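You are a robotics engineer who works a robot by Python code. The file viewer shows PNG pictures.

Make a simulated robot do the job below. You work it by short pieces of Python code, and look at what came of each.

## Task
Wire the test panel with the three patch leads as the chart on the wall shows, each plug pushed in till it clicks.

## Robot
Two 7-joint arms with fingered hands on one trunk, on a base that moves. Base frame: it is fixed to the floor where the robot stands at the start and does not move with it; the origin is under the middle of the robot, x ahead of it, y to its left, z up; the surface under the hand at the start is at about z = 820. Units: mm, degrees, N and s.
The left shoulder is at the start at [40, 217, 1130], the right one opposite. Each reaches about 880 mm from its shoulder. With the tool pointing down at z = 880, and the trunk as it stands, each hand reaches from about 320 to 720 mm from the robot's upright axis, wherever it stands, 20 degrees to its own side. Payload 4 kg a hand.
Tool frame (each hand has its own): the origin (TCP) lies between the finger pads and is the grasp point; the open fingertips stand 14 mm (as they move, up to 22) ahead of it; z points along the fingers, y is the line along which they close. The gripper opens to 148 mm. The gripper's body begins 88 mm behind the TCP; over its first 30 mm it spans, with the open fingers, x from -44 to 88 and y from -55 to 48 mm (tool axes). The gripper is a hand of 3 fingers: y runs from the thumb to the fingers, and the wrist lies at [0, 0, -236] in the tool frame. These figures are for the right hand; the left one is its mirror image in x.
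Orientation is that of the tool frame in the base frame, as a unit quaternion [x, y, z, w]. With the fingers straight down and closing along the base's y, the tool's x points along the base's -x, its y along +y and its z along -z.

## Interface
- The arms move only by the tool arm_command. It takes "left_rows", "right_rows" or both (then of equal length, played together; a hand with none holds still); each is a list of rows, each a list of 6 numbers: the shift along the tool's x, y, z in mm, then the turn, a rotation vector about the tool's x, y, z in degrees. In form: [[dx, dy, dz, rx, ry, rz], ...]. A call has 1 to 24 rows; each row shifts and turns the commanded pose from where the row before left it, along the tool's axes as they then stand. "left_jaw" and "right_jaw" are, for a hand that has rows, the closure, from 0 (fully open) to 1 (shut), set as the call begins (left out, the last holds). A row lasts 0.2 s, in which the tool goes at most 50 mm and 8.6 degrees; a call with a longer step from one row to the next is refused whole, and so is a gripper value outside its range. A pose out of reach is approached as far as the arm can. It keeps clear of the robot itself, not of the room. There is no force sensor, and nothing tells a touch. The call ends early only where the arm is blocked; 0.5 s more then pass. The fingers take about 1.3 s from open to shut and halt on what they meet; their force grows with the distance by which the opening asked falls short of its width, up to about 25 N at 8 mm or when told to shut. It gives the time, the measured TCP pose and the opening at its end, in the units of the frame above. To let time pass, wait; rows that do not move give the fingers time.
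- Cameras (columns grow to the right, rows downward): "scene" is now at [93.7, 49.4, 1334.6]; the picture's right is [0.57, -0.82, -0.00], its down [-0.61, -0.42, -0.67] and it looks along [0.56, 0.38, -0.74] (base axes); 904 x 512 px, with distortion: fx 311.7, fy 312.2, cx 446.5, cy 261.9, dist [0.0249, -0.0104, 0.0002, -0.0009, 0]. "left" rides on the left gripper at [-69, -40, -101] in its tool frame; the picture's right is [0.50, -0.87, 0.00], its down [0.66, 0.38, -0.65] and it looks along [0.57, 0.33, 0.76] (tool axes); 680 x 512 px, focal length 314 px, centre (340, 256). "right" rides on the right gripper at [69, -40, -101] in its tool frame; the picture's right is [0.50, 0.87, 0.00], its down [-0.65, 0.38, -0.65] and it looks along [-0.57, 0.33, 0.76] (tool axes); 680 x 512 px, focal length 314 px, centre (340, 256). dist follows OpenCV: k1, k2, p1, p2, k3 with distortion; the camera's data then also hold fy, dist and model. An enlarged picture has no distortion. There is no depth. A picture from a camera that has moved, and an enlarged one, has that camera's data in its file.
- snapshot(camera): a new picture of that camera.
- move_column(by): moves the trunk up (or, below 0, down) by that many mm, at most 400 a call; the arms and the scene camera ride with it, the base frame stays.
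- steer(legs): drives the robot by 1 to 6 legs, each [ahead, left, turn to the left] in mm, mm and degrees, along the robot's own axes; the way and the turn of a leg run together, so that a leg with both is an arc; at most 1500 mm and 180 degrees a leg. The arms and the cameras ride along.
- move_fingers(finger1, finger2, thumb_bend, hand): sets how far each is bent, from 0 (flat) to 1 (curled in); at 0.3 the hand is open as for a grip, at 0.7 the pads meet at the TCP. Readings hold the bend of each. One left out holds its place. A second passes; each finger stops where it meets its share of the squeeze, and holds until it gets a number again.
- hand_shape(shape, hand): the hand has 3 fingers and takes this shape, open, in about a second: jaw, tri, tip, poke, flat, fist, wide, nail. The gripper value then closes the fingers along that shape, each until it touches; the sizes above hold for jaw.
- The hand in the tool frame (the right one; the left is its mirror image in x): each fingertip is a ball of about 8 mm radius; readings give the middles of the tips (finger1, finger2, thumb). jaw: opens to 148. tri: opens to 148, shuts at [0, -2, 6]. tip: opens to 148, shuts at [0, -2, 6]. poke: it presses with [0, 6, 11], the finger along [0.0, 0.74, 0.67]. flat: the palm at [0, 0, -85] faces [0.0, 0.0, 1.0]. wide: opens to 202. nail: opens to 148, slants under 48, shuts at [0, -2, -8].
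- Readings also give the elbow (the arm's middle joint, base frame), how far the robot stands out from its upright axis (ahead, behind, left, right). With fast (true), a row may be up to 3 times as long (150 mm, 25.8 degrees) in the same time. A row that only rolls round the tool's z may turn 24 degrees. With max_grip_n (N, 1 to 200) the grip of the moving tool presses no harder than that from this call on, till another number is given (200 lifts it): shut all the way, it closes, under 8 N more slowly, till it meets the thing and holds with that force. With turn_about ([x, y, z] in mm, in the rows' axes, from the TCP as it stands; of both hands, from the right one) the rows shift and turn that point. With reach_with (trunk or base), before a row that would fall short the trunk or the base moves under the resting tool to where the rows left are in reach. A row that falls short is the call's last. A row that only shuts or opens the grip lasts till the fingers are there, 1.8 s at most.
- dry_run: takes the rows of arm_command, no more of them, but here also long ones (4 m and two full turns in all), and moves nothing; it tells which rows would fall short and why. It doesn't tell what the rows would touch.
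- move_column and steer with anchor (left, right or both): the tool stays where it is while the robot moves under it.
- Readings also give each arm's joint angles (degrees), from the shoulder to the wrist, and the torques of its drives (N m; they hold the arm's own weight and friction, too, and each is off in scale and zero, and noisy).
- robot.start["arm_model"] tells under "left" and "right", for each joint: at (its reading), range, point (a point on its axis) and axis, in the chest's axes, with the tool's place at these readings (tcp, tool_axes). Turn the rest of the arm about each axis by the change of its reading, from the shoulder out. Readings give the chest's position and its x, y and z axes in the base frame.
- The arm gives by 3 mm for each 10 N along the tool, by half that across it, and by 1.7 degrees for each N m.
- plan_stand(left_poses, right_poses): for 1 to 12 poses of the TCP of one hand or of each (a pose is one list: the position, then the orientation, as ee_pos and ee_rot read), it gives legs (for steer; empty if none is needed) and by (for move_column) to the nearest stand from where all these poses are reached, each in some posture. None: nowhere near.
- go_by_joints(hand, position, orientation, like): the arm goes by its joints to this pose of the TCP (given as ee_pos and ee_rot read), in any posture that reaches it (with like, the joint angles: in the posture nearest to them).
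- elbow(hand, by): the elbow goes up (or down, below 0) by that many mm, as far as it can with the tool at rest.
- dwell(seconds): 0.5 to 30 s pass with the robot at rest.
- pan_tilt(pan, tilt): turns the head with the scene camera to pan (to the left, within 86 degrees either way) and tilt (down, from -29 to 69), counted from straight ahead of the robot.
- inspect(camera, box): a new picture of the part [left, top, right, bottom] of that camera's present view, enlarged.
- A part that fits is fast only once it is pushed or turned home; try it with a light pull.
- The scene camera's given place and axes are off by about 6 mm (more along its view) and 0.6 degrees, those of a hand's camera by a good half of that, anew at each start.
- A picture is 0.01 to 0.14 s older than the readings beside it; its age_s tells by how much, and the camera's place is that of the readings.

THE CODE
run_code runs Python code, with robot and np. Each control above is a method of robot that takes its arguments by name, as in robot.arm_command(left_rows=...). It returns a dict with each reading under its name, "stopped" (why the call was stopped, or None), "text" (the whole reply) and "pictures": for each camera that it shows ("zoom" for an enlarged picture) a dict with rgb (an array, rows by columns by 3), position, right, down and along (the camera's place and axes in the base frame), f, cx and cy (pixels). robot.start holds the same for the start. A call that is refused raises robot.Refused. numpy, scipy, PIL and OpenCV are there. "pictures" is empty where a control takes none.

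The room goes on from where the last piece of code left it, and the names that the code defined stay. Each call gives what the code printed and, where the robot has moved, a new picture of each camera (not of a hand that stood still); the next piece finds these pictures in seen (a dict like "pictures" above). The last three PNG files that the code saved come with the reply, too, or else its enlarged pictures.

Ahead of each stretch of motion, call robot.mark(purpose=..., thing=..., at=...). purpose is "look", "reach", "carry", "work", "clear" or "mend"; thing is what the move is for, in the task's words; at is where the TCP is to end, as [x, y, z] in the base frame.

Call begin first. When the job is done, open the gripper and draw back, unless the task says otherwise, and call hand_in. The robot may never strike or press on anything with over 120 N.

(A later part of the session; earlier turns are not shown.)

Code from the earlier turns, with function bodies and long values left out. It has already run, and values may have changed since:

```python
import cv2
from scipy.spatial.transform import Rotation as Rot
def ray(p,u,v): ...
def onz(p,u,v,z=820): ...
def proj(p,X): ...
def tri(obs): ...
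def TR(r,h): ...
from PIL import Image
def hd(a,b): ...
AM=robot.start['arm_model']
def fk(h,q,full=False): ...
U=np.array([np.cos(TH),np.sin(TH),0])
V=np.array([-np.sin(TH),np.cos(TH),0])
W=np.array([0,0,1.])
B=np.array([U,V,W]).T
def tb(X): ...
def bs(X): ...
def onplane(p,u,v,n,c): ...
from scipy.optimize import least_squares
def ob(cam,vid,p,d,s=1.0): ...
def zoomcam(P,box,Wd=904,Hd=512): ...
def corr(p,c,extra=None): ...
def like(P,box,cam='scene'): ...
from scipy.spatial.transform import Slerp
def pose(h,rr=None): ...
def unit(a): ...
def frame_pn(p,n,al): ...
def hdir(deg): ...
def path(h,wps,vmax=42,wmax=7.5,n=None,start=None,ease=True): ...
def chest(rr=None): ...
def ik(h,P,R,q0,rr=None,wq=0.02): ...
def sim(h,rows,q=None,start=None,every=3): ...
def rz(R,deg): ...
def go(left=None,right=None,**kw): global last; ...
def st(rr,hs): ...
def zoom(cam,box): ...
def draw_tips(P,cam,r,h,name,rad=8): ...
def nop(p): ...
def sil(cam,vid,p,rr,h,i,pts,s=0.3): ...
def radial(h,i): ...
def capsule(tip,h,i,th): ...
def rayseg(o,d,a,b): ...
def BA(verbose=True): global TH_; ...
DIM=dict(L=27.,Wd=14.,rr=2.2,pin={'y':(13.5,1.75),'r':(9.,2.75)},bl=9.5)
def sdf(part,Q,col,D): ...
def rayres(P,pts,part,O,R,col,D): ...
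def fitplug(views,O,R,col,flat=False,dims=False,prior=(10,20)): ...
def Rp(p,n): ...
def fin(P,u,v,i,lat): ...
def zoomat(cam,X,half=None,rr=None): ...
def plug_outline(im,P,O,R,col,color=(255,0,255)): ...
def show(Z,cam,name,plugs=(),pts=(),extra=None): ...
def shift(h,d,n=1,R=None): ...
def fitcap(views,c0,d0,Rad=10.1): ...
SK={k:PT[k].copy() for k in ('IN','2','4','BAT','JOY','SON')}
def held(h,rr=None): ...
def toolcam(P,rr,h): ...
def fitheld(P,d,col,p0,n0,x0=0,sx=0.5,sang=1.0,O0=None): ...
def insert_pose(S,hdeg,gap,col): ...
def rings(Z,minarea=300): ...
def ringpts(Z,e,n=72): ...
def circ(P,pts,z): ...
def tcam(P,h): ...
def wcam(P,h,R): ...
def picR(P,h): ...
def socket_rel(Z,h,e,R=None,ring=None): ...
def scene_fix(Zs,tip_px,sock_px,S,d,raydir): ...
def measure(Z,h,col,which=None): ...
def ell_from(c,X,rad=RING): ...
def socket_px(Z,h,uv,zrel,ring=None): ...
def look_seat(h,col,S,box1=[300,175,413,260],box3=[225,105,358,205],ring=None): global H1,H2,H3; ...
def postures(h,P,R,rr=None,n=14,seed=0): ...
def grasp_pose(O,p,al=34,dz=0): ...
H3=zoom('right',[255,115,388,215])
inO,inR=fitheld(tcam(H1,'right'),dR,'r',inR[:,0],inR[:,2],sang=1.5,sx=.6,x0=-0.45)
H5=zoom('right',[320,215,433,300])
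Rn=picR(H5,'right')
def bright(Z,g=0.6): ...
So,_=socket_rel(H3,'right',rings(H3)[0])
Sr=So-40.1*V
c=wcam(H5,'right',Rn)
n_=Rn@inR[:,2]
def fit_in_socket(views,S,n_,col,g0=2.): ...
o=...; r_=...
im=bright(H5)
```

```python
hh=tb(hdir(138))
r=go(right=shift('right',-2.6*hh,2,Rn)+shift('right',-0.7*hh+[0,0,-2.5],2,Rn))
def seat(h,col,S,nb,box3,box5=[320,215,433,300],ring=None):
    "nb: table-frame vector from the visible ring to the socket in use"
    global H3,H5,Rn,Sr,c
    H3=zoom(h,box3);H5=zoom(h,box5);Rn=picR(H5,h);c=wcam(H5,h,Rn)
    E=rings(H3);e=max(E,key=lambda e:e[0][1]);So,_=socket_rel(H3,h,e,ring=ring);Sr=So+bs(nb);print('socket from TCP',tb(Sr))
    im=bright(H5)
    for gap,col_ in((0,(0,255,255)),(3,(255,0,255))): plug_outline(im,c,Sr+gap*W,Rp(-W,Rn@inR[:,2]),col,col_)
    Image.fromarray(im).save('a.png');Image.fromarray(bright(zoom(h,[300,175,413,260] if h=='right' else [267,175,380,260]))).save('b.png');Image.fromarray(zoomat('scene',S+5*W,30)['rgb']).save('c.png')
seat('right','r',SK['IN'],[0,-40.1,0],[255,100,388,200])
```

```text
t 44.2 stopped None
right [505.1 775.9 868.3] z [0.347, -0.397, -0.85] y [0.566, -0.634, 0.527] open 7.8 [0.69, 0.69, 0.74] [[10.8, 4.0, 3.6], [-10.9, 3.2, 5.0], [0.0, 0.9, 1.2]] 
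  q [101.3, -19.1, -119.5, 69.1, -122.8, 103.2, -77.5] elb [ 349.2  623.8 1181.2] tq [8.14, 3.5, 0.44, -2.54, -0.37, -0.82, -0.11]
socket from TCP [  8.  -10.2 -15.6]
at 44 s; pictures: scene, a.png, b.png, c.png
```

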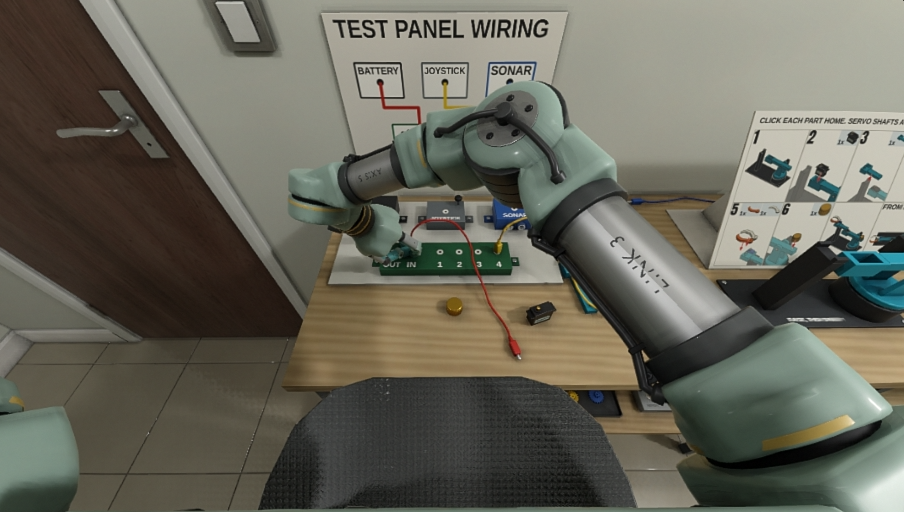

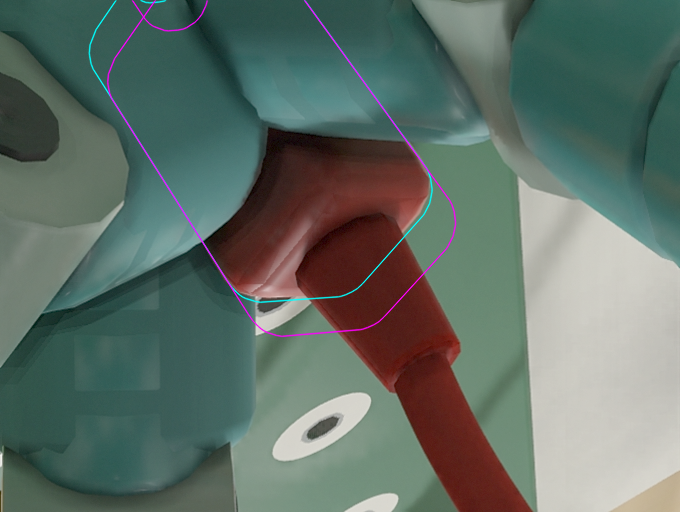

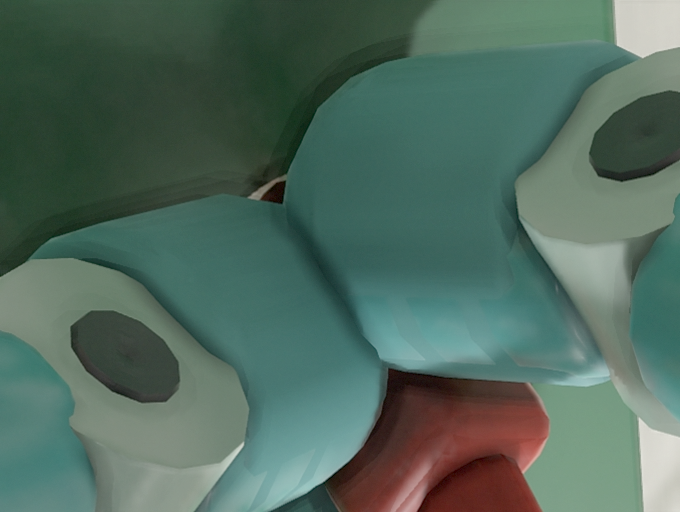

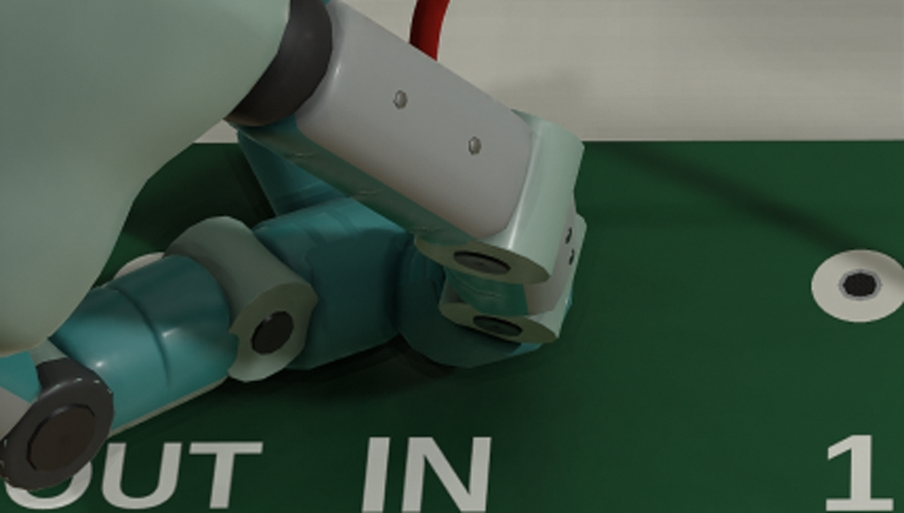

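```python
robot.mark(purpose='work',thing='light pull on red plug in socket IN',at=(pose('right')[0]+2*W).tolist())
r=go(right=shift('right',3.6*hh+[0,0,11.5],3,Rn))
seat('right','r',SK['IN'],[0,-40.1,0],[255,100,388,200])
```

```text
t 45.3 stopped None
right [505.1 776.4 870.6] z [0.34, -0.395, -0.853] y [0.569, -0.636, 0.522] open 6.9 [0.69, 0.69, 0.74] [[12.5, 3.1, 5.5], [-10.5, 3.0, 4.1], [0.7, -0.2, 0.8]] 
  q [101.8, -18.9, -119.3, 69.8, -122.4, 103.4, -77.4] elb [ 349.5  620.3 1183.4] tq [14.02, 2.94, 6.11, -3.15, -0.99, -0.03, -0.15]
socket from TCP [  8.   -9.8 -17.4]
at 45 s; pictures: scene, a.png, b.png, c.png
```

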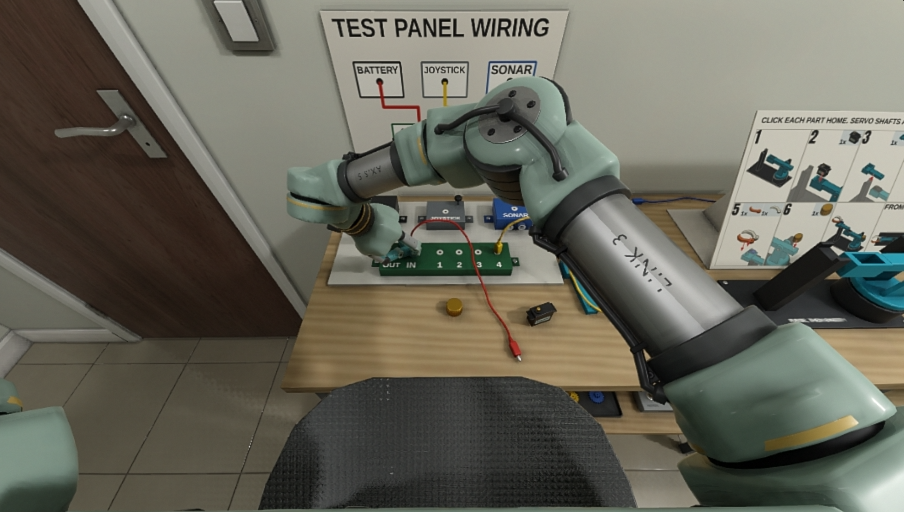

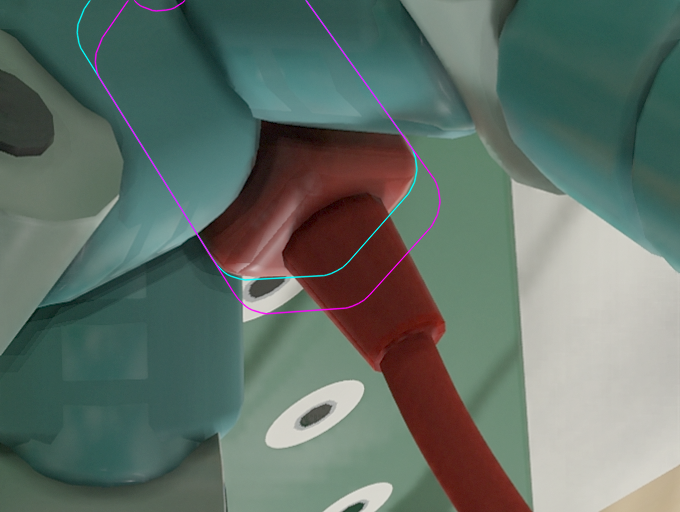

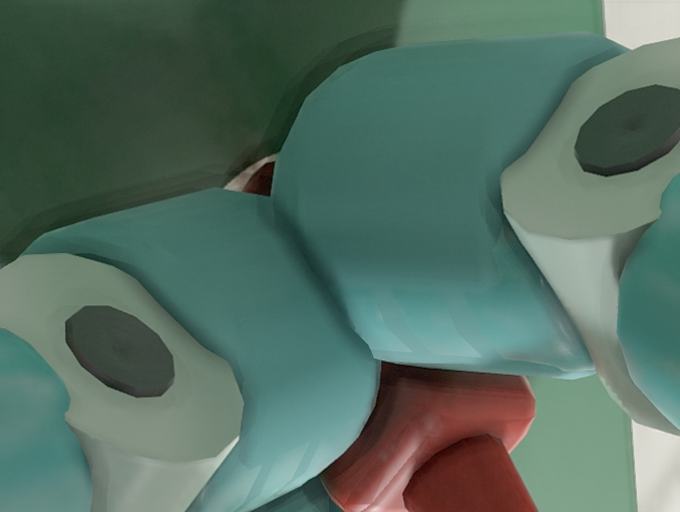

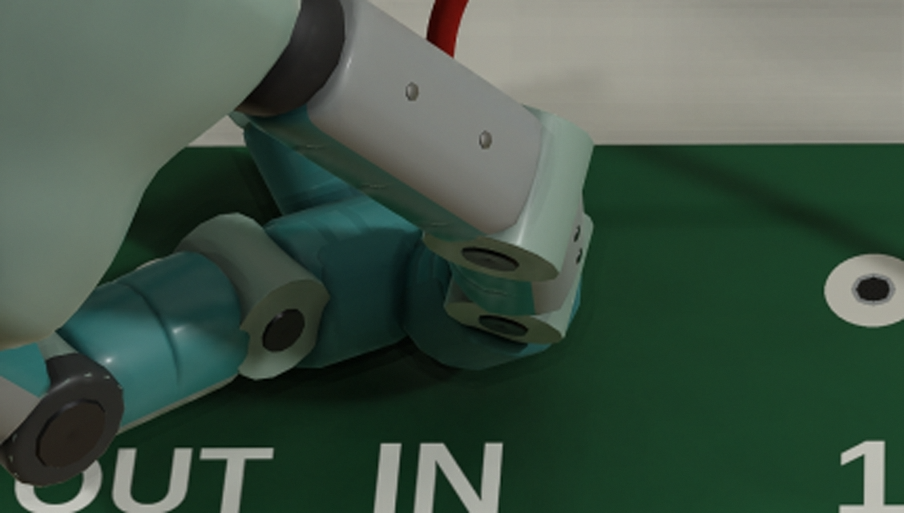

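```python
P0,R0_=pose('right');tgt=P0+30*hdir(132)+45*W
robot.mark(purpose='clear',thing='red plug in socket IN',at=tgt.tolist())
last=robot.move_fingers(finger1=0.63,finger2=0.63,thumb_bend=0.70,hand='right');st(last,['right'])
P0,R0_=pose('right')
r=go(right=path('right',[(P0+26*hdir(140)+45*W,R0_)],n=2))
ZR=zoom('scene',[440,285,590,370]);ZI=zoom('right',[270,110,430,230]);ZW=zoom('scene',[370,180,620,370])
```

```text
t 46.7 stopped None
right [503.7 776.9 872.8] z [0.343, -0.396, -0.852] y [0.569, -0.633, 0.524] open 10.1 [0.63, 0.63, 0.7] [[18.9, 10.4, 5.4], [-19.0, 9.4, 4.8], [0.1, -6.2, 4.9]] 
  q [102.1, -18.9, -119.2, 70.0, -122.3, 103.5, -77.3] elb [ 347.   621.4 1185.5] tq [12.96, 2.47, 4.76, -3.44, -0.59, 0.18, -0.15]
t 47.7 stopped None
right [483.8 792.7 917.5] z [0.343, -0.396, -0.852] y [0.569, -0.633, 0.524] open 11.0 [0.63, 0.63, 0.7] [[18.9, 10.4, 5.4], [-19.6, 9.6, 5.4], [0.4, -7.6, 6.7]] 
  q [107.3, -19.9, -115.3, 72.0, -120.9, 108.5, -78.9] elb [ 339.   627.  1217.9] tq [12.44, 3.58, 5.1, -4.06, -0.58, 0.27, -0.19]
at 48 s; pictures: scene, right, 174_zoom.png, 175_zoom.png, 176_zoom.png
```

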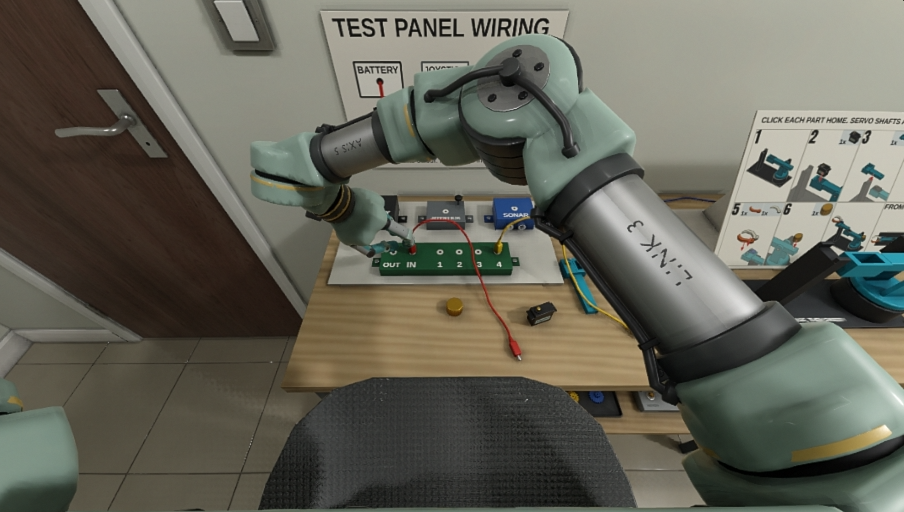

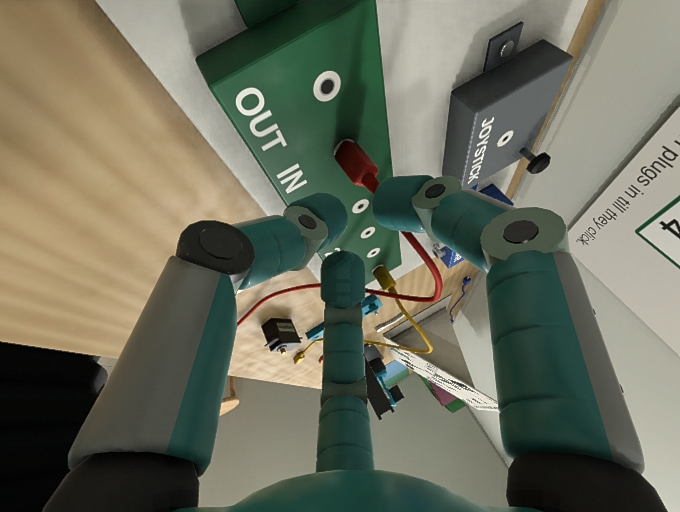

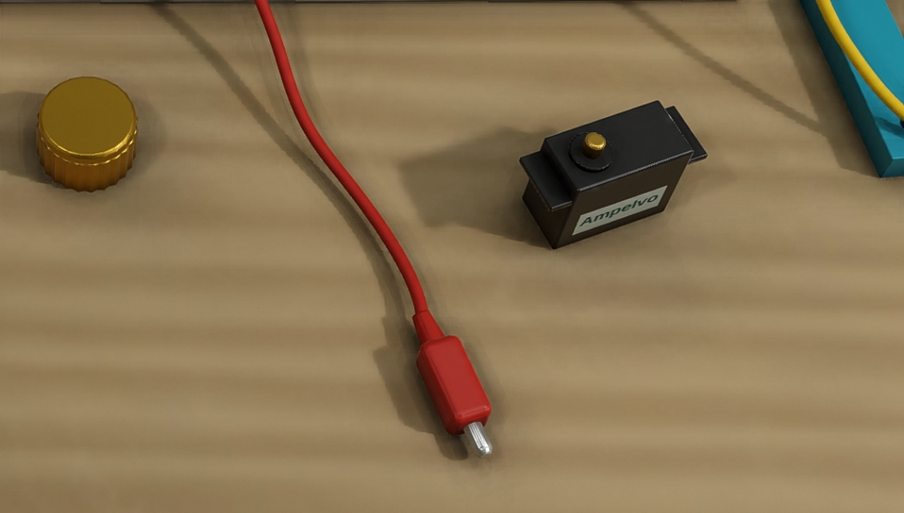

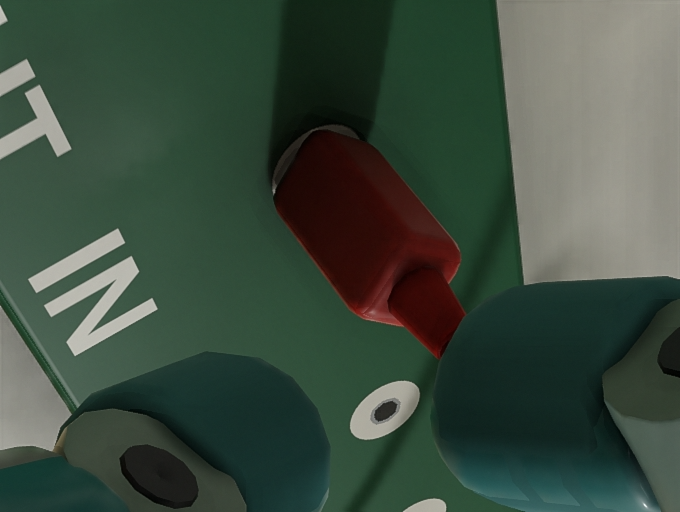

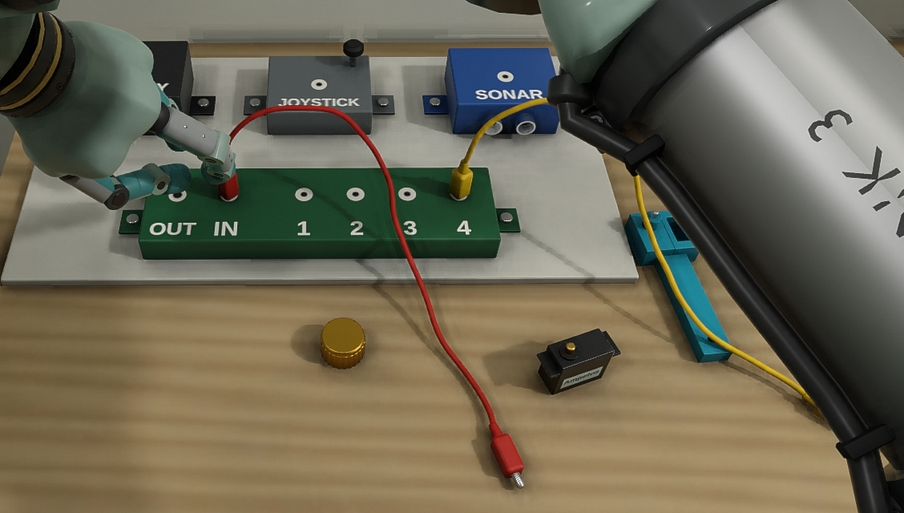

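```python
c=corr(ZR,'scene')
a,b=onz(c,487,455,826.5),onz(c,421,314,826.5);p=unit(a-b);print(tb(a),tb(b),np.linalg.norm(a-b))
R1O,R1R,_=fitplug([(c,{'b':[(417,362),(432,397),(448,431),(458,339),(475,374),(491,408),(425,342),(452,336),(487,421),(455,435)],'p':[(468,440),(474,453),(486,433),(492,448),(486,457)]},.4)],a-9.4*p,Rp(p,W),'r',flat=.2)
def az(p): q=tb(p);return np.degrees(np.arctan2(q[1],q[0]))%360
print(tb(R1O),az(R1R[:,0]))
f=onz(c,556,247,820);top=onplane(c,577,191,U,f@U);print('servo foot',tb(f),'top',tb(top))
SERVO=[onz(c,*q,top[2]) for q in [(543,140),(660,100),(693,150),(577,191)]]+[onz(c,*q,top[2]-8) for q in [(520,157),(551,208),(707,154),(675,106)]]
for q in SERVO: print(tb(q))
KN=onz(c,87,115,840);print('knob',tb(KN),tb(onz(c,87,190,820)))
for q in [(400,256),(350,187),(305,120),(263,0)]: print('cord ray at z=822/860',tb(onz(c,*q,822)),tb(onz(c,*q,860)))
ZB=zoom('right',[410,245,523,330]);Image.fromarray(bright(ZB)).save('b.png');show(ZR,'scene','a.png',[(R1O,R1R,'r')])
```

```text
[287.5 570.2 826.5] [330.7 582.9 826.5] 45.01211806797257
res [-1.2 -1.2 -1.2 -1.1 -1.2 -0.7 -0.2 -1.  -0.4 -0.6  0.   0.   0.1 -0.  -0.3]
sd [0.23, 0.16, 0.2, 0.29, 0.29, 0.87]
[295.9 573.2 826.8] 196.04206197465567
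servo foot [356.  536.9 820. ] top [356.  537.9 853.9]
[373.4 544.8 853.9]
[387.3 506.6 853.9]
[369.7 500.6 853.9]
[356.  537.9 853.9]
[372.4 550.3 845.9]
[354.9 544.1 845.9]
[373.1 493.5 845.9]
[390.2 499.3 845.9]
knob [391.9 680.7 840. ] [376.9 680.7 820. ]
cord ray at z=822/860 [352.2 585.7 822. ] [331.9 593.9 860. ]
cord ray at z=822/860 [376.3 598.3 822. ] [354.2 605.6 860. ]
cord ray at z=822/860 [400.9 610.  822. ] [377.1 616.4 860. ]
cord ray at z=822/860 [448.4 619.6 822. ] [421.1 625.3 860. ]
at 48 s; pictures: b.png, a.png
```

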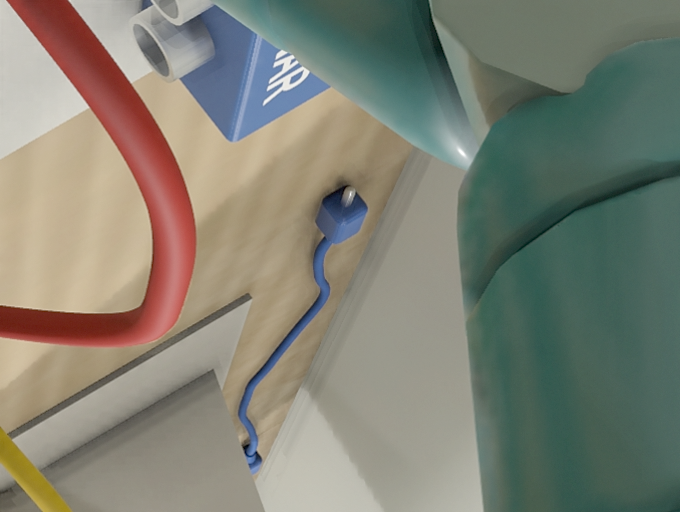

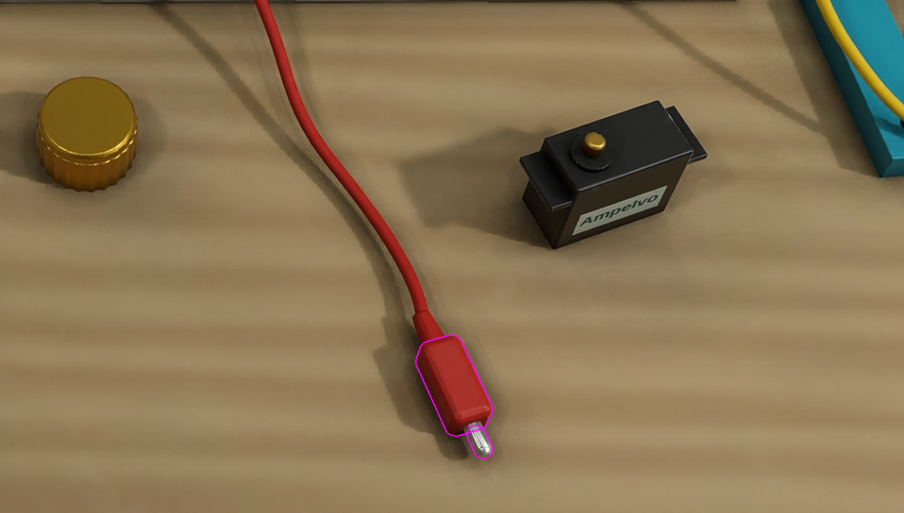

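```python
def handcaps(h,P,R,shut=False):
    prof=[(15.5,5),(31,-11.5),(47,-41),(39,-86)] if shut else [(22.5,6),(37,-10.5),(50.5,-41.5),(39,-86)]
    out=[]
    for i in range(3):
        e=radial(h,i);pts=[P+R@(r_*e+[0,0,z]) for r_,z in prof]
        out+=[(pts[k],pts[k+1],(10.2,10.8,11.5)[k]) for k in range(3)]
    out.append((P+R@[0,0,-125],P+R@[0,0,-135],48));out.append((P+R@[0,0,-160],P+R@[0,0,-236],42))
    s=1 if h=='right' else -1;out.append((P+R@[s*69,-40,-105],P+R@[s*76,-44,-115],20))
    return out
def boxsd(Q,c,ax,half):
    q=np.abs((Q-c)@ax)-half;return np.linalg.norm(np.maximum(q,0),axis=-1)+np.minimum(q.max(-1),0)
sc=np.mean(SERVO[:4],0);e1=unit(SERVO[1]-SERVO[0]);sax=np.array([e1,np.cross(W,e1),W]).T
BOX={'servo':(np.r_[sc[:2],837],sax,np.array([20.2,9.8,17.])),'servotab':(np.r_[sc[:2],845],sax,np.array([27.2,9.8,1.5])),'knob':(np.r_[KN[:2],830],B,np.array([13.,13,10.5])),
     'green':(bs([503,697,840]),B,np.array([35.,140,12.])),'joy':(bs([637,696,841]),B,np.array([38.,42,14.5])),'stick':(bs([665,666,864]),B,np.array([9.,9,10])),'bat':(bs([637,856,850]),B,np.array([38.,44,24])),'son':(bs([637,536,845]),B,np.array([38.,45,19])),
     'wall':(bs([790,500,1100]),B,np.array([50.,2000,600]))}
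def clearance(h,P,R,shut=False,keys=None):
    out={}
    for k,(c_,ax,half) in BOX.items():
        if keys and k not in keys: continue
        out[k]=round(min(boxsd(a+np.linspace(0,1,12)[:,None]*(b-a),c_,ax,half).min()-r_ for a,b,r_ in handcaps(h,P,R,shut)),1)
    return out
pc=R1O-18*R1R[:,0]
for yaw in (0,8,12,16,20):
    for lat in (0,4):
        p=hdir(196+yaw);P,R=grasp_pose(pc+18*p+lat*hdir(106+yaw),p);print(yaw,lat,clearance('left',P,R,keys=('servo','servotab','knob','green')))
p=hdir(212);P,R=grasp_pose(pc+18*p,p)
for h in ('left','right'):
    print(h,'pick');postures(h,P,R)
for hd_ in (150,180,210,240):
    print('right BAT',hd_);postures('right',*insert_pose(SK['BAT'],hd_,-9,'r'),n=8)
```

```text
0 0 {'servo': np.float64(-6.4), 'servotab': np.float64(-9.3), 'knob': np.float64(28.6), 'green': np.float64(30.3)}
0 4 {'servo': np.float64(-2.4), 'servotab': np.float64(-8.5), 'knob': np.float64(25.7), 'green': np.float64(31.0)}
8 0 {'servo': np.float64(1.7), 'servotab': np.float64(-3.6), 'knob': np.float64(25.8), 'green': np.float64(33.7)}
8 4 {'servo': np.float64(5.3), 'servotab': np.float64(-0.8), 'knob': np.float64(24.0), 'green': np.float64(34.7)}
12 0 {'servo': np.float64(6.3), 'servotab': np.float64(0.4), 'knob': np.float64(25.4), 'green': np.float64(35.9)}
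12 4 {'servo': np.float64(9.6), 'servotab': np.float64(3.5), 'knob': np.float64(24.2), 'green': np.float64(37.2)}
16 0 {'servo': np.float64(10.2), 'servotab': np.float64(4.2), 'knob': np.float64(25.8), 'green': np.float64(38.6)}
16 4 {'servo': np.float64(13.9), 'servotab': np.float64(7.6), 'knob': np.float64(25.3), 'green': np.float64(40.1)}
20 0 {'servo': np.float64(13.9), 'servotab': np.float64(7.9), 'knob': np.float64(26.2), 'green': np.float64(41.7)}
20 4 {'servo': np.float64(17.6), 'servotab': np.float64(11.3), 'knob': np.float64(25.0), 'green': np.float64(43.4)}
left pick
  q [  70.    8.  -89.   78.  -79.   91. -114.] elbow [ 361.  933. 1007.] margin 31
  q [  64.    7.  -78.   78.  -93.  101. -114.] elbow [347. 928. 972.] margin 30
  q [  80.    7. -104.   78.  -60.   80. -119.] elbow [ 375.  927. 1056.] margin 30
  q [  83.    6. -111.   78.  -53.   77. -122.] elbow [ 379.  920. 1076.] margin 29
  q [  87.    4. -118.   78.  -43.   74. -127.] elbow [ 382.  910. 1099.] margin 27
  q [  50.    1.  -53.   78.  144. -128.  149.] elbow [308. 893. 907.] margin 20
right pick
  none
right BAT 150
  none
right BAT 180
  q [  93.  -20. -107.   44. -127.   80. -132.] elbow [ 349.  631. 1137.] margin 3
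  q [  95.  -21. -113.   44.  103.  -76.   93.] elbow [ 347.  635. 1148.] margin 2
  q [  77.  -21.  -67.   44.   65. -101.   90.] elbow [ 341.  634. 1064.] margin 2
  q [  77.  -21.  -67.   44.   65. -101.   90.] elbow [ 341.  634. 1064.] margin 2
  q [  95.  -21. -113.   44. -120.   76. -130.] elbow [ 347.  635. 1147.] margin 2
right BAT 210
  q [  91.   -8.  -99.   58. -125.   69. -157.] elbow [ 374.  556. 1128.] margin 15
  q [ 81.  -8. -80.  58.  81. -83.  60.] elbow [ 371.  556. 1078.] margin 15
  q [ 105.  -14. -131.   58.  -84.   44. -149.] elbow [ 358.  591. 1201.] margin 9
  q [ 108.  -18. -140.   58.  129.  -38.   48.] elbow [ 349.  606. 1215.] margin 5
  q [  62.  -19.  -35.   58.   50. -105.   47.] elbow [327. 616. 993.] margin 4
right BAT 240
  q [ 78.  -6. -69.  49.  93. -80.  14.] elbow [ 371.  543. 1066.] margin 17
  q [  97.   -7. -118.   49.  134.  -50.    1.] elbow [ 374.  549. 1160.] margin 16
  q [ 68. -13. -38.  49.  72. -97.  11.] elbow [ 351.  580. 1020.] margin 10
at 48 s; pictures: none, as the robot has not moved
```

```python
def stand(u,v,head,dz=0):
    C=B@Rot.from_euler('z',head,degrees=True).as_matrix();return {'chest position':bs([u,v,1128.5+dz])+C@[6,0,0],'chest axes':C.T}
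BOX['poster']=(bs([558,-60,951]),B@Rot.from_euler('y',29.1,degrees=True).as_matrix(),np.array([4.,203,151]))
B1O=bs([705.5,221,826.5])
def retr(center,azi,beta):
    p=hdir(azi);R=frame_pn(p,W,90-beta);X=np.array([center[0],center[1],829.]);return X-R@np.array([0,10.5,6.]),R
for azi,beta in((295,40),(300,40),(305,40),(300,48)):
    P,R=retr(bs([706.5,207,0]),azi,beta);print(azi,beta,clearance('right',P,R,keys=('wall','poster')),clearance('left',P,R,keys=('wall','poster')))
for sd_ in (stand(-15,560,0),stand(-15,540,20)):
    print('stand');
    print(' retrieve');postures('right',*retr(bs([706.5,207,0]),302,42),rr=sd_,n=10)
    print(' lay');postures('right',*retr(bs([610,410,0]),285,42),rr=sd_,n=10)
    print(' regrasp');postures('right',*grasp_pose(bs([607,425,0]),hdir(100)),rr=sd_,n=10)
```

```text
295 40 {'wall': np.float64(0.0), 'poster': np.float64(61.3)} {'wall': np.float64(-40.2), 'poster': np.float64(121.4)}
300 40 {'wall': np.float64(3.3), 'poster': np.float64(55.8)} {'wall': np.float64(-34.3), 'poster': np.float64(115.8)}
305 40 {'wall': np.float64(6.1), 'poster': np.float64(51.0)} {'wall': np.float64(-28.1), 'poster': np.float64(110.0)}
300 48 {'wall': np.float64(3.8), 'poster': np.float64(65.2)} {'wall': np.float64(-25.6), 'poster': np.float64(125.4)}
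stand
 retrieve
  q [ 79.  22. -90.  50.  72. -97. -57.] elbow [ 370.  232. 1064.] margin 45
  q [ 64.  16. -45.  50. 151. 108.  41.] elbow [357. 261. 993.] margin 13
  q [ 65.  17. -49.  50. 155. 108.  43.] elbow [358. 256. 998.] margin 9
  q [  63.  -15.   42.   50.  -48.  -79. -117.] elbow [357. 414. 989.] margin 8
  q [  95.   15. -139.   50. -120.   72.   85.] elbow [ 385.  267. 1141.] margin 8
  q [ 69. -19.  61.  50.  75.  69.  20.] elbow [ 363.  434. 1016.] margin 4
 lay
  q [  87.    2. -110.   57.  110. -124.   -5.] elbow [ 391.  360. 1098.] margin 25
  q [ 67.   1. -65.  57. 128. 160.  41.] elbow [ 369.  365. 1000.] margin 4
  q [ 66.   0. -63.  57. 124. 162.  38.] elbow [367. 368. 996.] margin 2
  q [  99.   -8. -145.   57. -108.   95.  106.] elbow [ 385.  411. 1164.] margin 2
  q [ 52. -21.  -6.  57.  76. 136.  26.] elbow [313. 475. 944.] margin 2
  q [ 52. -21.  -6.  57.  76. 136.  26.] elbow [313. 475. 944.] margin 2
 regrasp
  none
stand
 retrieve
  q [  91.   53. -114.   79.   84.  -98.  -35.] elbow [ 422.  176. 1120.] margin 33
  q [  49.    1.   39.   79.  -25.  -97. -120.] elbow [382. 429. 911.] margin 24
  q [ 46.  42. -30.  79. 141. 130.  33.] elbow [387. 206. 952.] margin 23
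  q [58. -7. 57. 79. 90. 81. -0.] elbow [392. 478. 951.] margin 16
  q [  96.   51. -124.   79. -149.   93.   90.] elbow [ 426.  184. 1138.] margin 15
  q [ 73. -12.  83.  79.  80.  57.   2.] elbow [ 409.  515. 1026.] margin 11
 lay
  q [ 100.   23. -133.   82.  121. -109.    7.] elbow [ 463.  354. 1173.] margin 14
  q [ 43.  -6.   1.  82.  52. 162.  -5.] elbow [339. 474. 883.] margin 2
  q [ 46. -21.  25.  82.  61. 123.  17.] elbow [311. 553. 911.] margin 2
 regrasp
  q [  47.   53.  -40.   62.  -92.  100. -116.] elbow [372. 152. 986.] margin 56
  q [  54.   56.  -57.   62.  -79.   92. -117.] elbow [ 378.  142. 1012.] margin 55
  q [  67.   59.  -83.   62.  -60.   83. -121.] elbow [ 388.  137. 1050.] margin 51
  q [  80.   58. -107.   62.  -43.   78. -127.] elbow [ 399.  143. 1083.] margin 40
  q [  83.   58. -113.   62.  -39.   77. -129.] elbow [ 402.  146. 1091.] margin 34
  q [  39.   35.    4.   62.  134. -136.  150.] elbow [370. 223. 917.] margin 22
at 48 s; pictures: none, as the robot has not moved
```

```python
def via(h,R1_,sgn=None):
    R0=pose(h)[1]
    if sgn is None: s_=Slerp([0,1],Rot.from_matrix([R0,R1_]));return lambda t:s_(t).as_matrix()
    # split into a roll about the tool's z (given sense) and a swing
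    z0,z1=R0[:,2],R1_[:,2];ax=np.cross(z0,z1);an=np.arctan2(np.linalg.norm(ax),z0@z1);ax=unit(ax)
    M=(Rot.from_rotvec(ax*an).as_matrix()@R0).T@R1_;roll=np.degrees(np.arctan2(M[1,0],M[0,0]))
    if roll*sgn<0: roll+=360*sgn
    print('swing',np.degrees(an),'roll',roll)
    return lambda t:rz(Rot.from_rotvec(ax*an*t).as_matrix()@R0,roll*t)
_,RP=retr(B1O,290,38)
f=via('right',RP,1)
rowsR=path('right',[(bs([475,770,1030]),f(.14)),(bs([490,600,1060]),f(.42)),(bs([520,420,1050]),f(.72)),(bs([545,275,1000]),RP)],vmax=48,wmax=8.4);print(len(rowsR));sim('right',rowsR,every=3)
pL=hdir(210);GpL,GRL=grasp_pose(pc+18*pL+4*hdir(120),pL)
f=via('left',GRL)
rowsL=path('left',[(bs([190,1130,1100]),f(.15)),(bs([320,930,1050]),f(.45)),(bs([320,700,1000]),f(.8)),(GpL+bs([0,8,75]),GRL)],vmax=44,wmax=8.4);print(len(rowsL));sim('left',rowsL,every=2)
if len(rowsR)<=24: print(robot.dry_run(right_rows=rowsR)['text'])
print(robot.dry_run(left_rows=rowsL)['text'])
```

```text
swing 13.474997436482136 roll 198.14529954228337
25
0 [481.8 791.8 939.3] q [ 109.  -20. -114.   71. -120.  110.  -78.] e 0.0 elb [ 335.  629. 1227.] wr [ 401.  886. 1140.]
3 [ 474.8  768.5 1031.2] q [ 119.  -16. -109.   73. -119.  120.  -62.] e 0.0 elb [ 322.  606. 1286.] wr [ 398.  869. 1230.]
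6 [ 478.2  703.9 1051.2] q [ 120.   -6. -108.   83. -123.  124.  -39.] e 0.0 elb [ 332.  546. 1303.] wr [ 404.  810. 1248.]
9 [ 488.1  615.3 1059.8] q [ 120.    7. -108.   93. -128.  127.  -18.] e 0.0 elb [ 337.  464. 1306.] wr [ 419.  727. 1256.]
12 [ 499.   538.4 1058.6] q [ 119.   17. -108.   99. -135.  129.    1.] e 0.0 elb [ 333.  398. 1296.] wr [ 432.  656. 1252.]
15 [ 512.5  462.6 1053.9] q [ 118.   27. -109.  101. -142.  132.   17.] e 0.0 elb [ 321.  340. 1278.] wr [ 450.  585. 1245.]
18 [ 524.8  392.1 1045.6] q [ 115.   35. -108.  100. -149.  133.   33.] e 0.0 elb [ 306.  292. 1255.] wr [ 467.  520. 1235.]
21 [ 536.   326.4 1024.4] q [ 110.   42. -106.   98. -157.  133.   50.] e 0.0 elb [ 291.  255. 1223.] wr [ 482.  459. 1211.]
24 [ 545.  275. 1000.] q [ 105.   47. -103.   94. -162.  130.   65.] e 0.0 elb [ 281.  233. 1192.] wr [ 495.  411. 1186.]
20
0 [  45.5 1194.6 1127. ] q [115.  27.  45. 122.   5. 130.  59.] e 0.0 elb [ 295. 1096. 1280.] wr [  48. 1198. 1363.]
2 [ 127.5 1165.3 1113.6] q [107.  14.  52. 122.  -1. 137.  65.] e 0.0 elb [ 344. 1021. 1250.] wr [ 139. 1183. 1348.]
4 [ 195.  1126.6 1098.7] q [103.   2.  58. 121.  -5. 144.  70.] e 0.0 elb [ 367.  946. 1228.] wr [ 217. 1158. 1331.]
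6 [ 254.5 1068.5 1082.2] q [102. -11.  66. 118. -11. 151.  75.] e 0.0 elb [ 369.  865. 1217.] wr [ 292. 1118. 1309.]
8 [ 301.6  992.  1064.4] q [104. -21.  77. 114. -19. 162.  76.] e 14.4 elb [ 356.  808. 1220.] wr [ 354. 1080. 1280.]
10 [ 321.5  915.3 1046.7] q [142. -21. 138. 114.  11. 101. 156.] e 0.0 elb [ 248.  799. 1390.] wr [ 396.  994. 1256.]
11 [ 323.9  875.1 1038.9] q [142. -21. 145. 113.  11. 103. 157.] e 4.6 elb [ 249.  796. 1388.] wr [ 411.  968. 1239.]
12 [ 324.7  832.2 1031.5] q [138. -21. 145. 110.  11. 112. 149.] e 27.6 elb [ 268.  796. 1369.] wr [ 427.  966. 1213.]
13 [ 324.   788.6 1023.6] q [133. -21. 145. 108.  10. 122. 140.] e 53.2 elb [ 288.  796. 1346.] wr [ 442.  963. 1183.]
14 [ 322.5  746.1 1014.2] q [127. -21. 145. 105.   8. 132. 131.] e 80.3 elb [ 308.  796. 1319.] wr [ 458.  959. 1149.]
15 [ 320.4  706.7 1002.5] q [121. -21. 145. 100.   4. 142. 122.] e 106.9 elb [ 327.  796. 1286.] wr [ 479.  952. 1111.]
16 [318.2 670.9 985.3] q [112. -21. 145.  86.  -9. 162. 111.] e 130.7 elb [ 348.  796. 1234.] wr [ 527.  925. 1062.]
17 [315.8 637.  960.2] q [102. -21. 145.  71.  -4. 162. 117.] e 150.1 elb [ 361.  796. 1179.] wr [ 565.  888. 1013.]
18 [312.9 605.  930. ] q [ 77. -21. 145.   4.  11. 162. 165.] e 121.6 elb [ 348.  796. 1024.] wr [602. 690. 973.]
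19 [311.2 589.7 914.1] q [ 74. -21. 145.   4.  12. 162. 163.] e 112.5 elb [ 344.  796. 1011.] wr [595. 690. 949.]
left hand would fall short: row 10, 11, 12, 13, 14, 15, 16, 17, 18, 19, 20 (row 10: the arm would meet the other arm; short by 10.0 mm and 1.0 degrees; the last pose is in reach with the trunk moved by 150.0 mm; with reach_with the robot looks for a place from which the rows are in reach)
left fingertips at the last pose, as now bent (base frame): [[286.0, 578.0, 877.0], [200.0, 691.0, 877.0], [188.0, 592.0, 979.0]]
at 48 s; pictures: scene
```

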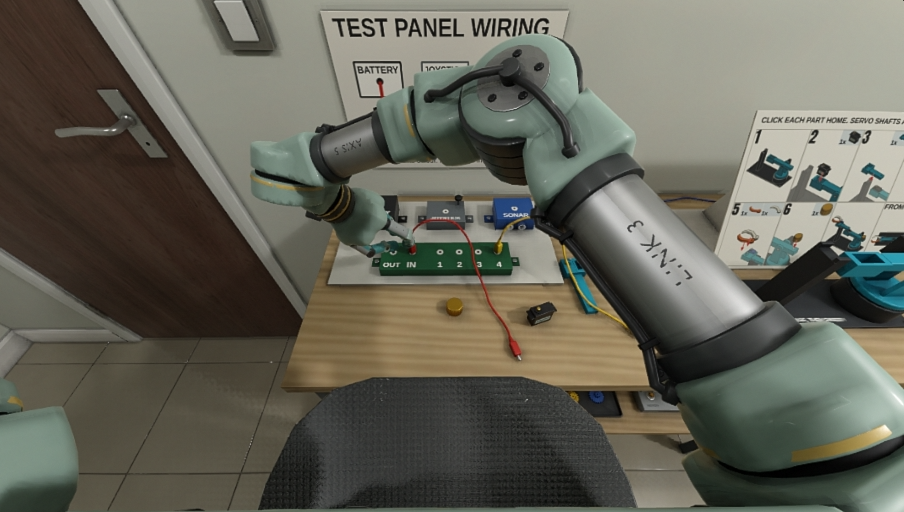

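```python
def best(h,P,R,rr,sg,seeds=None):
    c_,C=chest(rr);Pc=C.T@(P-c_);Rc=C.T@R;lim=np.array(AM[h]['range']);out=None
    def res(q):
        p,o=fk(h,q);m=np.minimum(q-lim[:,0],lim[:,1]-q)
        return np.r_[p-Pc,3*np.degrees(Rot.from_matrix(o@Rc.T).as_rotvec()),0.03*np.maximum(40-m,0)]
    for q5,q7 in seeds or [(-120,-100),(-120,0),(-120,100),(100,-100),(100,0),(100,100)]:
        q0=np.array([90,20,-100,80,q5,sg*90,q7],float);lo=lim[:,0]+1;hi=lim[:,1]-1
        if sg>0: lo[5]=1
        else: hi[5]=-1
        hi[2]=-20
        s=least_squares(res,q0,bounds=(lo,hi),max_nfev=40)
        if np.linalg.norm(s.fun[:6])<1:
            m=np.minimum(s.x-lim[:,0],lim[:,1]-s.x).min()
            if out is None or m>out[0]: out=(m,s.x,tb(C@fk(h,s.x,True)[2][3]+c_))
    return 'none' if out is None else 'm %d q %s elb %s'%(out[0],out[1].round().astype(int).tolist(),out[2].round().astype(int).tolist())
seq=[('retrieve',retr(bs([706.5,207,0]),300,40)),('lay',retr(bs([590,405,0]),280,40)),('regrasp',grasp_pose(bs([588,420,0]),hdir(98))),('s2 h140',insert_pose(SK['2'],140,-13,'b')),('s2 h180',insert_pose(SK['2'],180,-13,'b')),('SON h180',insert_pose(SK['SON'],180,-13,'b')),('B2',grasp_pose(bs([626,322,0]),hdir(288)))]
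for sd_ in ((-15,600,12),(-15,520,10)):
    print(sd_)
    for nm,(P,R) in seq:
        for sg in (1,-1): print('  ',nm,sg,best('right',P,R,stand(*sd_),sg))
```

```text
(-15, 600, 12)
   retrieve 1 m 26 q [51, 30, -20, 66, 138, 119, 26] elb [369, 279, 949]
   retrieve -1 m 45 q [84, 46, -101, 66, 80, -95, -50] elb [390, 218, 1095]
   lay 1 m 22 q [97, 24, -124, 82, -138, 116, 111] elb [433, 342, 1154]
   lay -1 m 35 q [90, 27, -112, 82, 118, -129, 14] elb [431, 325, 1120]
   regrasp 1 m 42 q [74, 53, -95, 55, -55, 89, -129] elb [356, 174, 1062]
   regrasp -1 m 16 q [50, 46, -35, 55, 147, -112, 129] elb [338, 197, 975]
   s2 h140 1 m 22 q [100, -1, -115, 90, -133, 110, -73] elb [418, 501, 1184]
   s2 h140 -1 m 3 q [84, 3, -93, 90, 120, -143, -168] elb [426, 480, 1093]
   s2 h180 1 m 22 q [105, 10, -119, 112, -141, 89, -85] elb [427, 433, 1209]
   s2 h180 -1 m 25 q [95, 14, -107, 112, 93, -104, 147] elb [437, 411, 1153]
   SON h180 1 m 24 q [102, 32, -116, 102, -140, 79, -111] elb [419, 292, 1184]
   SON h180 -1 m 42 q [92, 35, -102, 102, 85, -90, 112] elb [419, 279, 1137]
   B2 1 m 10 q [97, 22, -137, 81, -148, 114, 110] elb [434, 350, 1149]
   B2 -1 m 30 q [87, 29, -117, 81, 105, -134, 11] elb [428, 315, 1100]
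(-15, 520, 10)
   retrieve 1 m 36 q [54, 19, -22, 64, 128, 125, 26] elb [376, 255, 945]
   retrieve -1 m 41 q [86, 34, -106, 64, 86, -99, -41] elb [408, 189, 1101]
   lay 1 m 24 q [94, 10, -122, 70, -136, 119, 108] elb [430, 337, 1141]
   lay -1 m 34 q [89, 13, -112, 70, 122, -129, 14] elb [430, 324, 1115]
   regrasp 1 m 55 q [73, 46, -89, 61, -58, 79, -116] elb [365, 119, 1049]
   regrasp -1 m 27 q [49, 36, -32, 62, 137, -107, 135] elb [344, 156, 951]
   s2 h140 1 m 7 q [97, -16, -113, 68, -133, 111, -83] elb [380, 495, 1161]
   s2 h140 -1 m 4 q [99, -16, -116, 68, 121, -108, 168] elb [377, 499, 1171]
   s2 h180 1 m 19 q [102, -3, -115, 95, -137, 90, -92] elb [408, 421, 1191]
   s2 h180 -1 m 24 q [85, 1, -95, 95, 94, -116, 143] elb [419, 397, 1096]
   SON h180 1 m 29 q [101, 17, -116, 91, -135, 78, -109] elb [425, 291, 1187]
   SON h180 -1 m 43 q [91, 21, -100, 91, 87, -93, 115] elb [429, 275, 1131]
   B2 1 m 13 q [44, -3, -20, 70, 69, 150, 15] elb [329, 390, 889]
   B2 -1 m 29 q [87, 14, -118, 70, 112, -135, 11] elb [429, 312, 1096]
at 48 s; pictures: none, as the robot has not moved
```

```python
_,RP=retr(B1O,283,38)
f=via('right',RP,1)
rowsR=path('right',[(bs([476,772,1020]),f(.13)),(bs([490,600,1050]),f(.42)),(bs([520,420,1045]),f(.72)),(bs([548,270,1000]),RP)],vmax=48.5,wmax=8.45);print(len(rowsR))
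d=robot.dry_run(right_rows=rowsR)['text'];print(d)
if d.startswith('every row'):
    robot.mark(purpose='reach',thing='blue lead by the wall',at=bs([548,270,1000]).tolist())
    r=go(right=rowsR,right_jaw=0.82)
    P=GpL+bs([20,25,150])
    for q0 in ([95,10,-100,80,-70,85,-110],):
        q,e,pts=ik('left',P,GRL,q0);print(q.round(),e,pts[3],pts[5])
    for t_ in np.linspace(0,1,9):
        qq=(1-t_)*np.array(last['left_joint angles'])+t_*q;p_,o_,pts,_=fk('left',qq,True);c_,C=chest();print(round(t_,2),tb(C@p_+c_),tb(C@pts[5]+c_),tb(C@pts[3]+c_))
```

```text
swing 17.0246134416731 roll 203.98758969326556
26
Traceback (most recent call last):
  File "code64", line 5, in <module>
    d=robot.dry_run(right_rows=rowsR)['text'];print(d)
      ~~~~~~~~~~~~~^^^^^^^^^^^^^^^^^^
Refused: the rows must be a list of 1 to 24 entries
at 48 s; pictures: none, as the robot has not moved
```

```python
_,RP=retr(B1O,308,36)
f=via('right',RP,1)
rowsR=path('right',[(bs([476,772,1020]),f(.14)),(bs([490,600,1050]),f(.42)),(bs([520,420,1045]),f(.72)),(bs([548,275,1005]),RP)],vmax=48.5,wmax=8.45);print(len(rowsR))
d=robot.dry_run(right_rows=rowsR)['text'];print(d)
if d.startswith('every row'):
    robot.mark(purpose='reach',thing='blue lead by the wall',at=bs([548,275,1005]).tolist())
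    r=go(right=rowsR,right_jaw=0.82)
    P=GpL+bs([20,25,150])
    for q0 in ([95,10,-100,80,-70,85,-110],):
        q,e,pts=ik('left',P,GRL,q0);print(q.round(),e,pts[3],pts[5])
    for t_ in np.linspace(0,1,9):
        qq=(1-t_)*np.array(last['left_joint angles'])+t_*q;p_,o_,pts,_=fk('left',qq,True);c_,C=chest();print(round(t_,2),tb(C@p_+c_),tb(C@pts[5]+c_),tb(C@pts[3]+c_))
```

```text
swing 4.692866400658098 roll 183.30652890918668
23
every row is in reach
right fingertips at the last pose, as now bent (base frame): [[491.0, 336.0, 996.0], [518.0, 363.0, 996.0], [515.0, 339.0, 1006.0]]
t 53.2 stopped None
right [ 551.1  275.  1006.3] z [0.366, -0.461, -0.808] y [-0.504, 0.632, -0.589] open 26.7 [0.63, 0.63, 0.63] [[18.8, 11.4, 6.0], [-19.1, 11.9, 5.9], [-0.3, -20.9, 5.5]] 
  q [110.0, 53.0, -106.4, 101.5, -151.5, 113.1, 61.0] elb [ 246.1  203.5 1202.5] tq [11.16, -5.71, 7.11, -2.24, -0.99, -0.04, -0.2]
[  92.   12.  -94.   82.  -60.   95. -116.] 0.0027495279388211366 [ 378.8  955.3 1138.8] [ 500.3  704.3 1120.9]
0.0 [  18.9 1196.4 1130.8] [  18.8 1196.1 1366.4] [ 274.5 1112.8 1290.8]
0.12 [ -13.8 1158.2 1220.7] [  66.  1144.3 1441.9] [ 291.7 1093.7 1285.2]
0.25 [ -14.1 1089.2 1309.5] [ 133.3 1073.5 1492.7] [ 309.3 1072.9 1275.7]
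0.38 [  19.1  992.2 1376. ] [ 212.9  990.7 1509.9] [ 326.6 1051.3 1261.9]
0.5 [  79.3  877.4 1399.9] [ 295.5  905.  1489.4] [ 342.5 1029.5 1243.7]
0.62 [ 154.1  761.7 1368.4] [ 371.7  825.7 1432.4] [ 356.2 1008.3 1221.5]
0.75 [ 228.6  665.9 1279.9] [ 433.7  761.8 1345. ] [ 367.1  988.5 1195.9]
0.88 [ 289.7  609.7 1146. ] [ 476.9  720.1 1237.1] [ 374.6  970.7 1168. ]
1.0 [331.2 606.7 989.1] [ 500.3  704.3 1120.9] [ 378.8  955.3 1138.8]
at 53 s; pictures: scene, right
```

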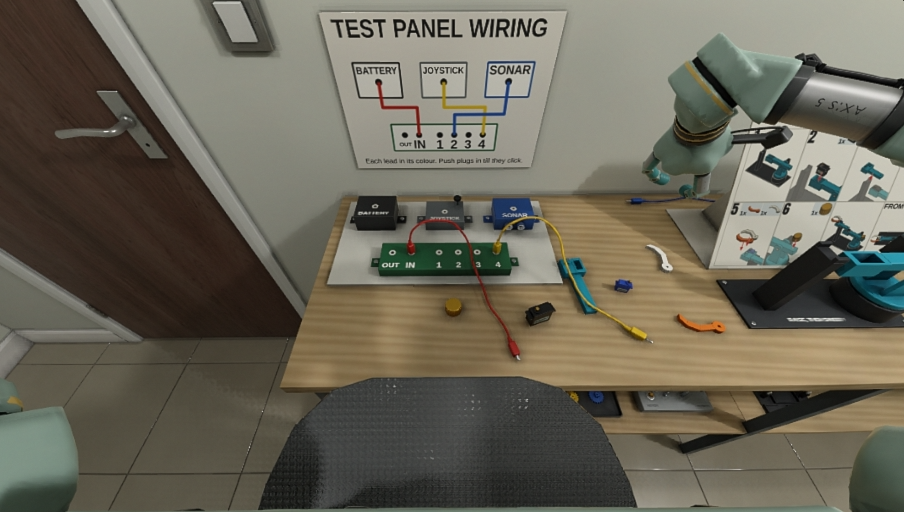

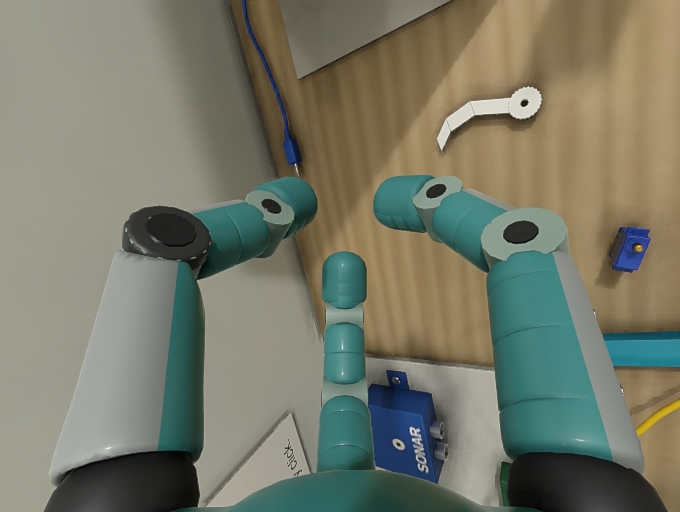

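```python
P=bs([315,650,1010]);q,e,pts=ik('left',P,GRL,[95,10,-100,80,-70,85,-110]);print(q.round(),e,pts[3],pts[5])
robot.mark(purpose='reach',thing='red lead, free plug',at=GpL.tolist())
try:
    last=robot.go_by_joints(hand='left',position=P.tolist(),orientation=Rot.from_matrix(GRL).as_quat().tolist(),like=q.tolist());st(last,['left','right'])
except robot.Refused as ex: print('refused',ex)
```

```text
[  94.   19.  -94.   91.  -59.   94. -114.] 0.0018776024382620798 [ 369.1 1002.1 1152.4] [ 484.1  747.7 1141.8]
t 58.6 stopped None
left [ 316.3  647.8 1009.3] z [-0.718, -0.415, -0.559] y [0.485, 0.277, -0.829] open 147.9 [0.3, 0.3, 0.3] [[-70.8, 41.1, 5.4], [70.8, 41.0, 6.1], [0.0, -81.5, 6.2]] 
  q [93.4, 19.6, -92.1, 92.6, -59.7, 94.0, -112.2] elb [ 366.5 1003.1 1146.8] tq [18.17, -0.74, 7.18, 0.5, 0.61, 0.17, 0.08]
right [ 551.4  274.9 1005.9] z [0.366, -0.463, -0.807] y [-0.502, 0.632, -0.59] open 26.7 [0.63, 0.63, 0.63] [[18.8, 11.4, 6.0], [-19.1, 11.9, 5.9], [-0.3, -20.9, 5.5]] 
  q [110.5, 52.9, -106.5, 101.7, -151.4, 113.7, 60.7] elb [ 246.   201.4 1203.9] tq [12.2, -4.45, 7.67, -2.42, -0.95, -0.15, -0.17]
at 59 s; pictures: scene, left
```

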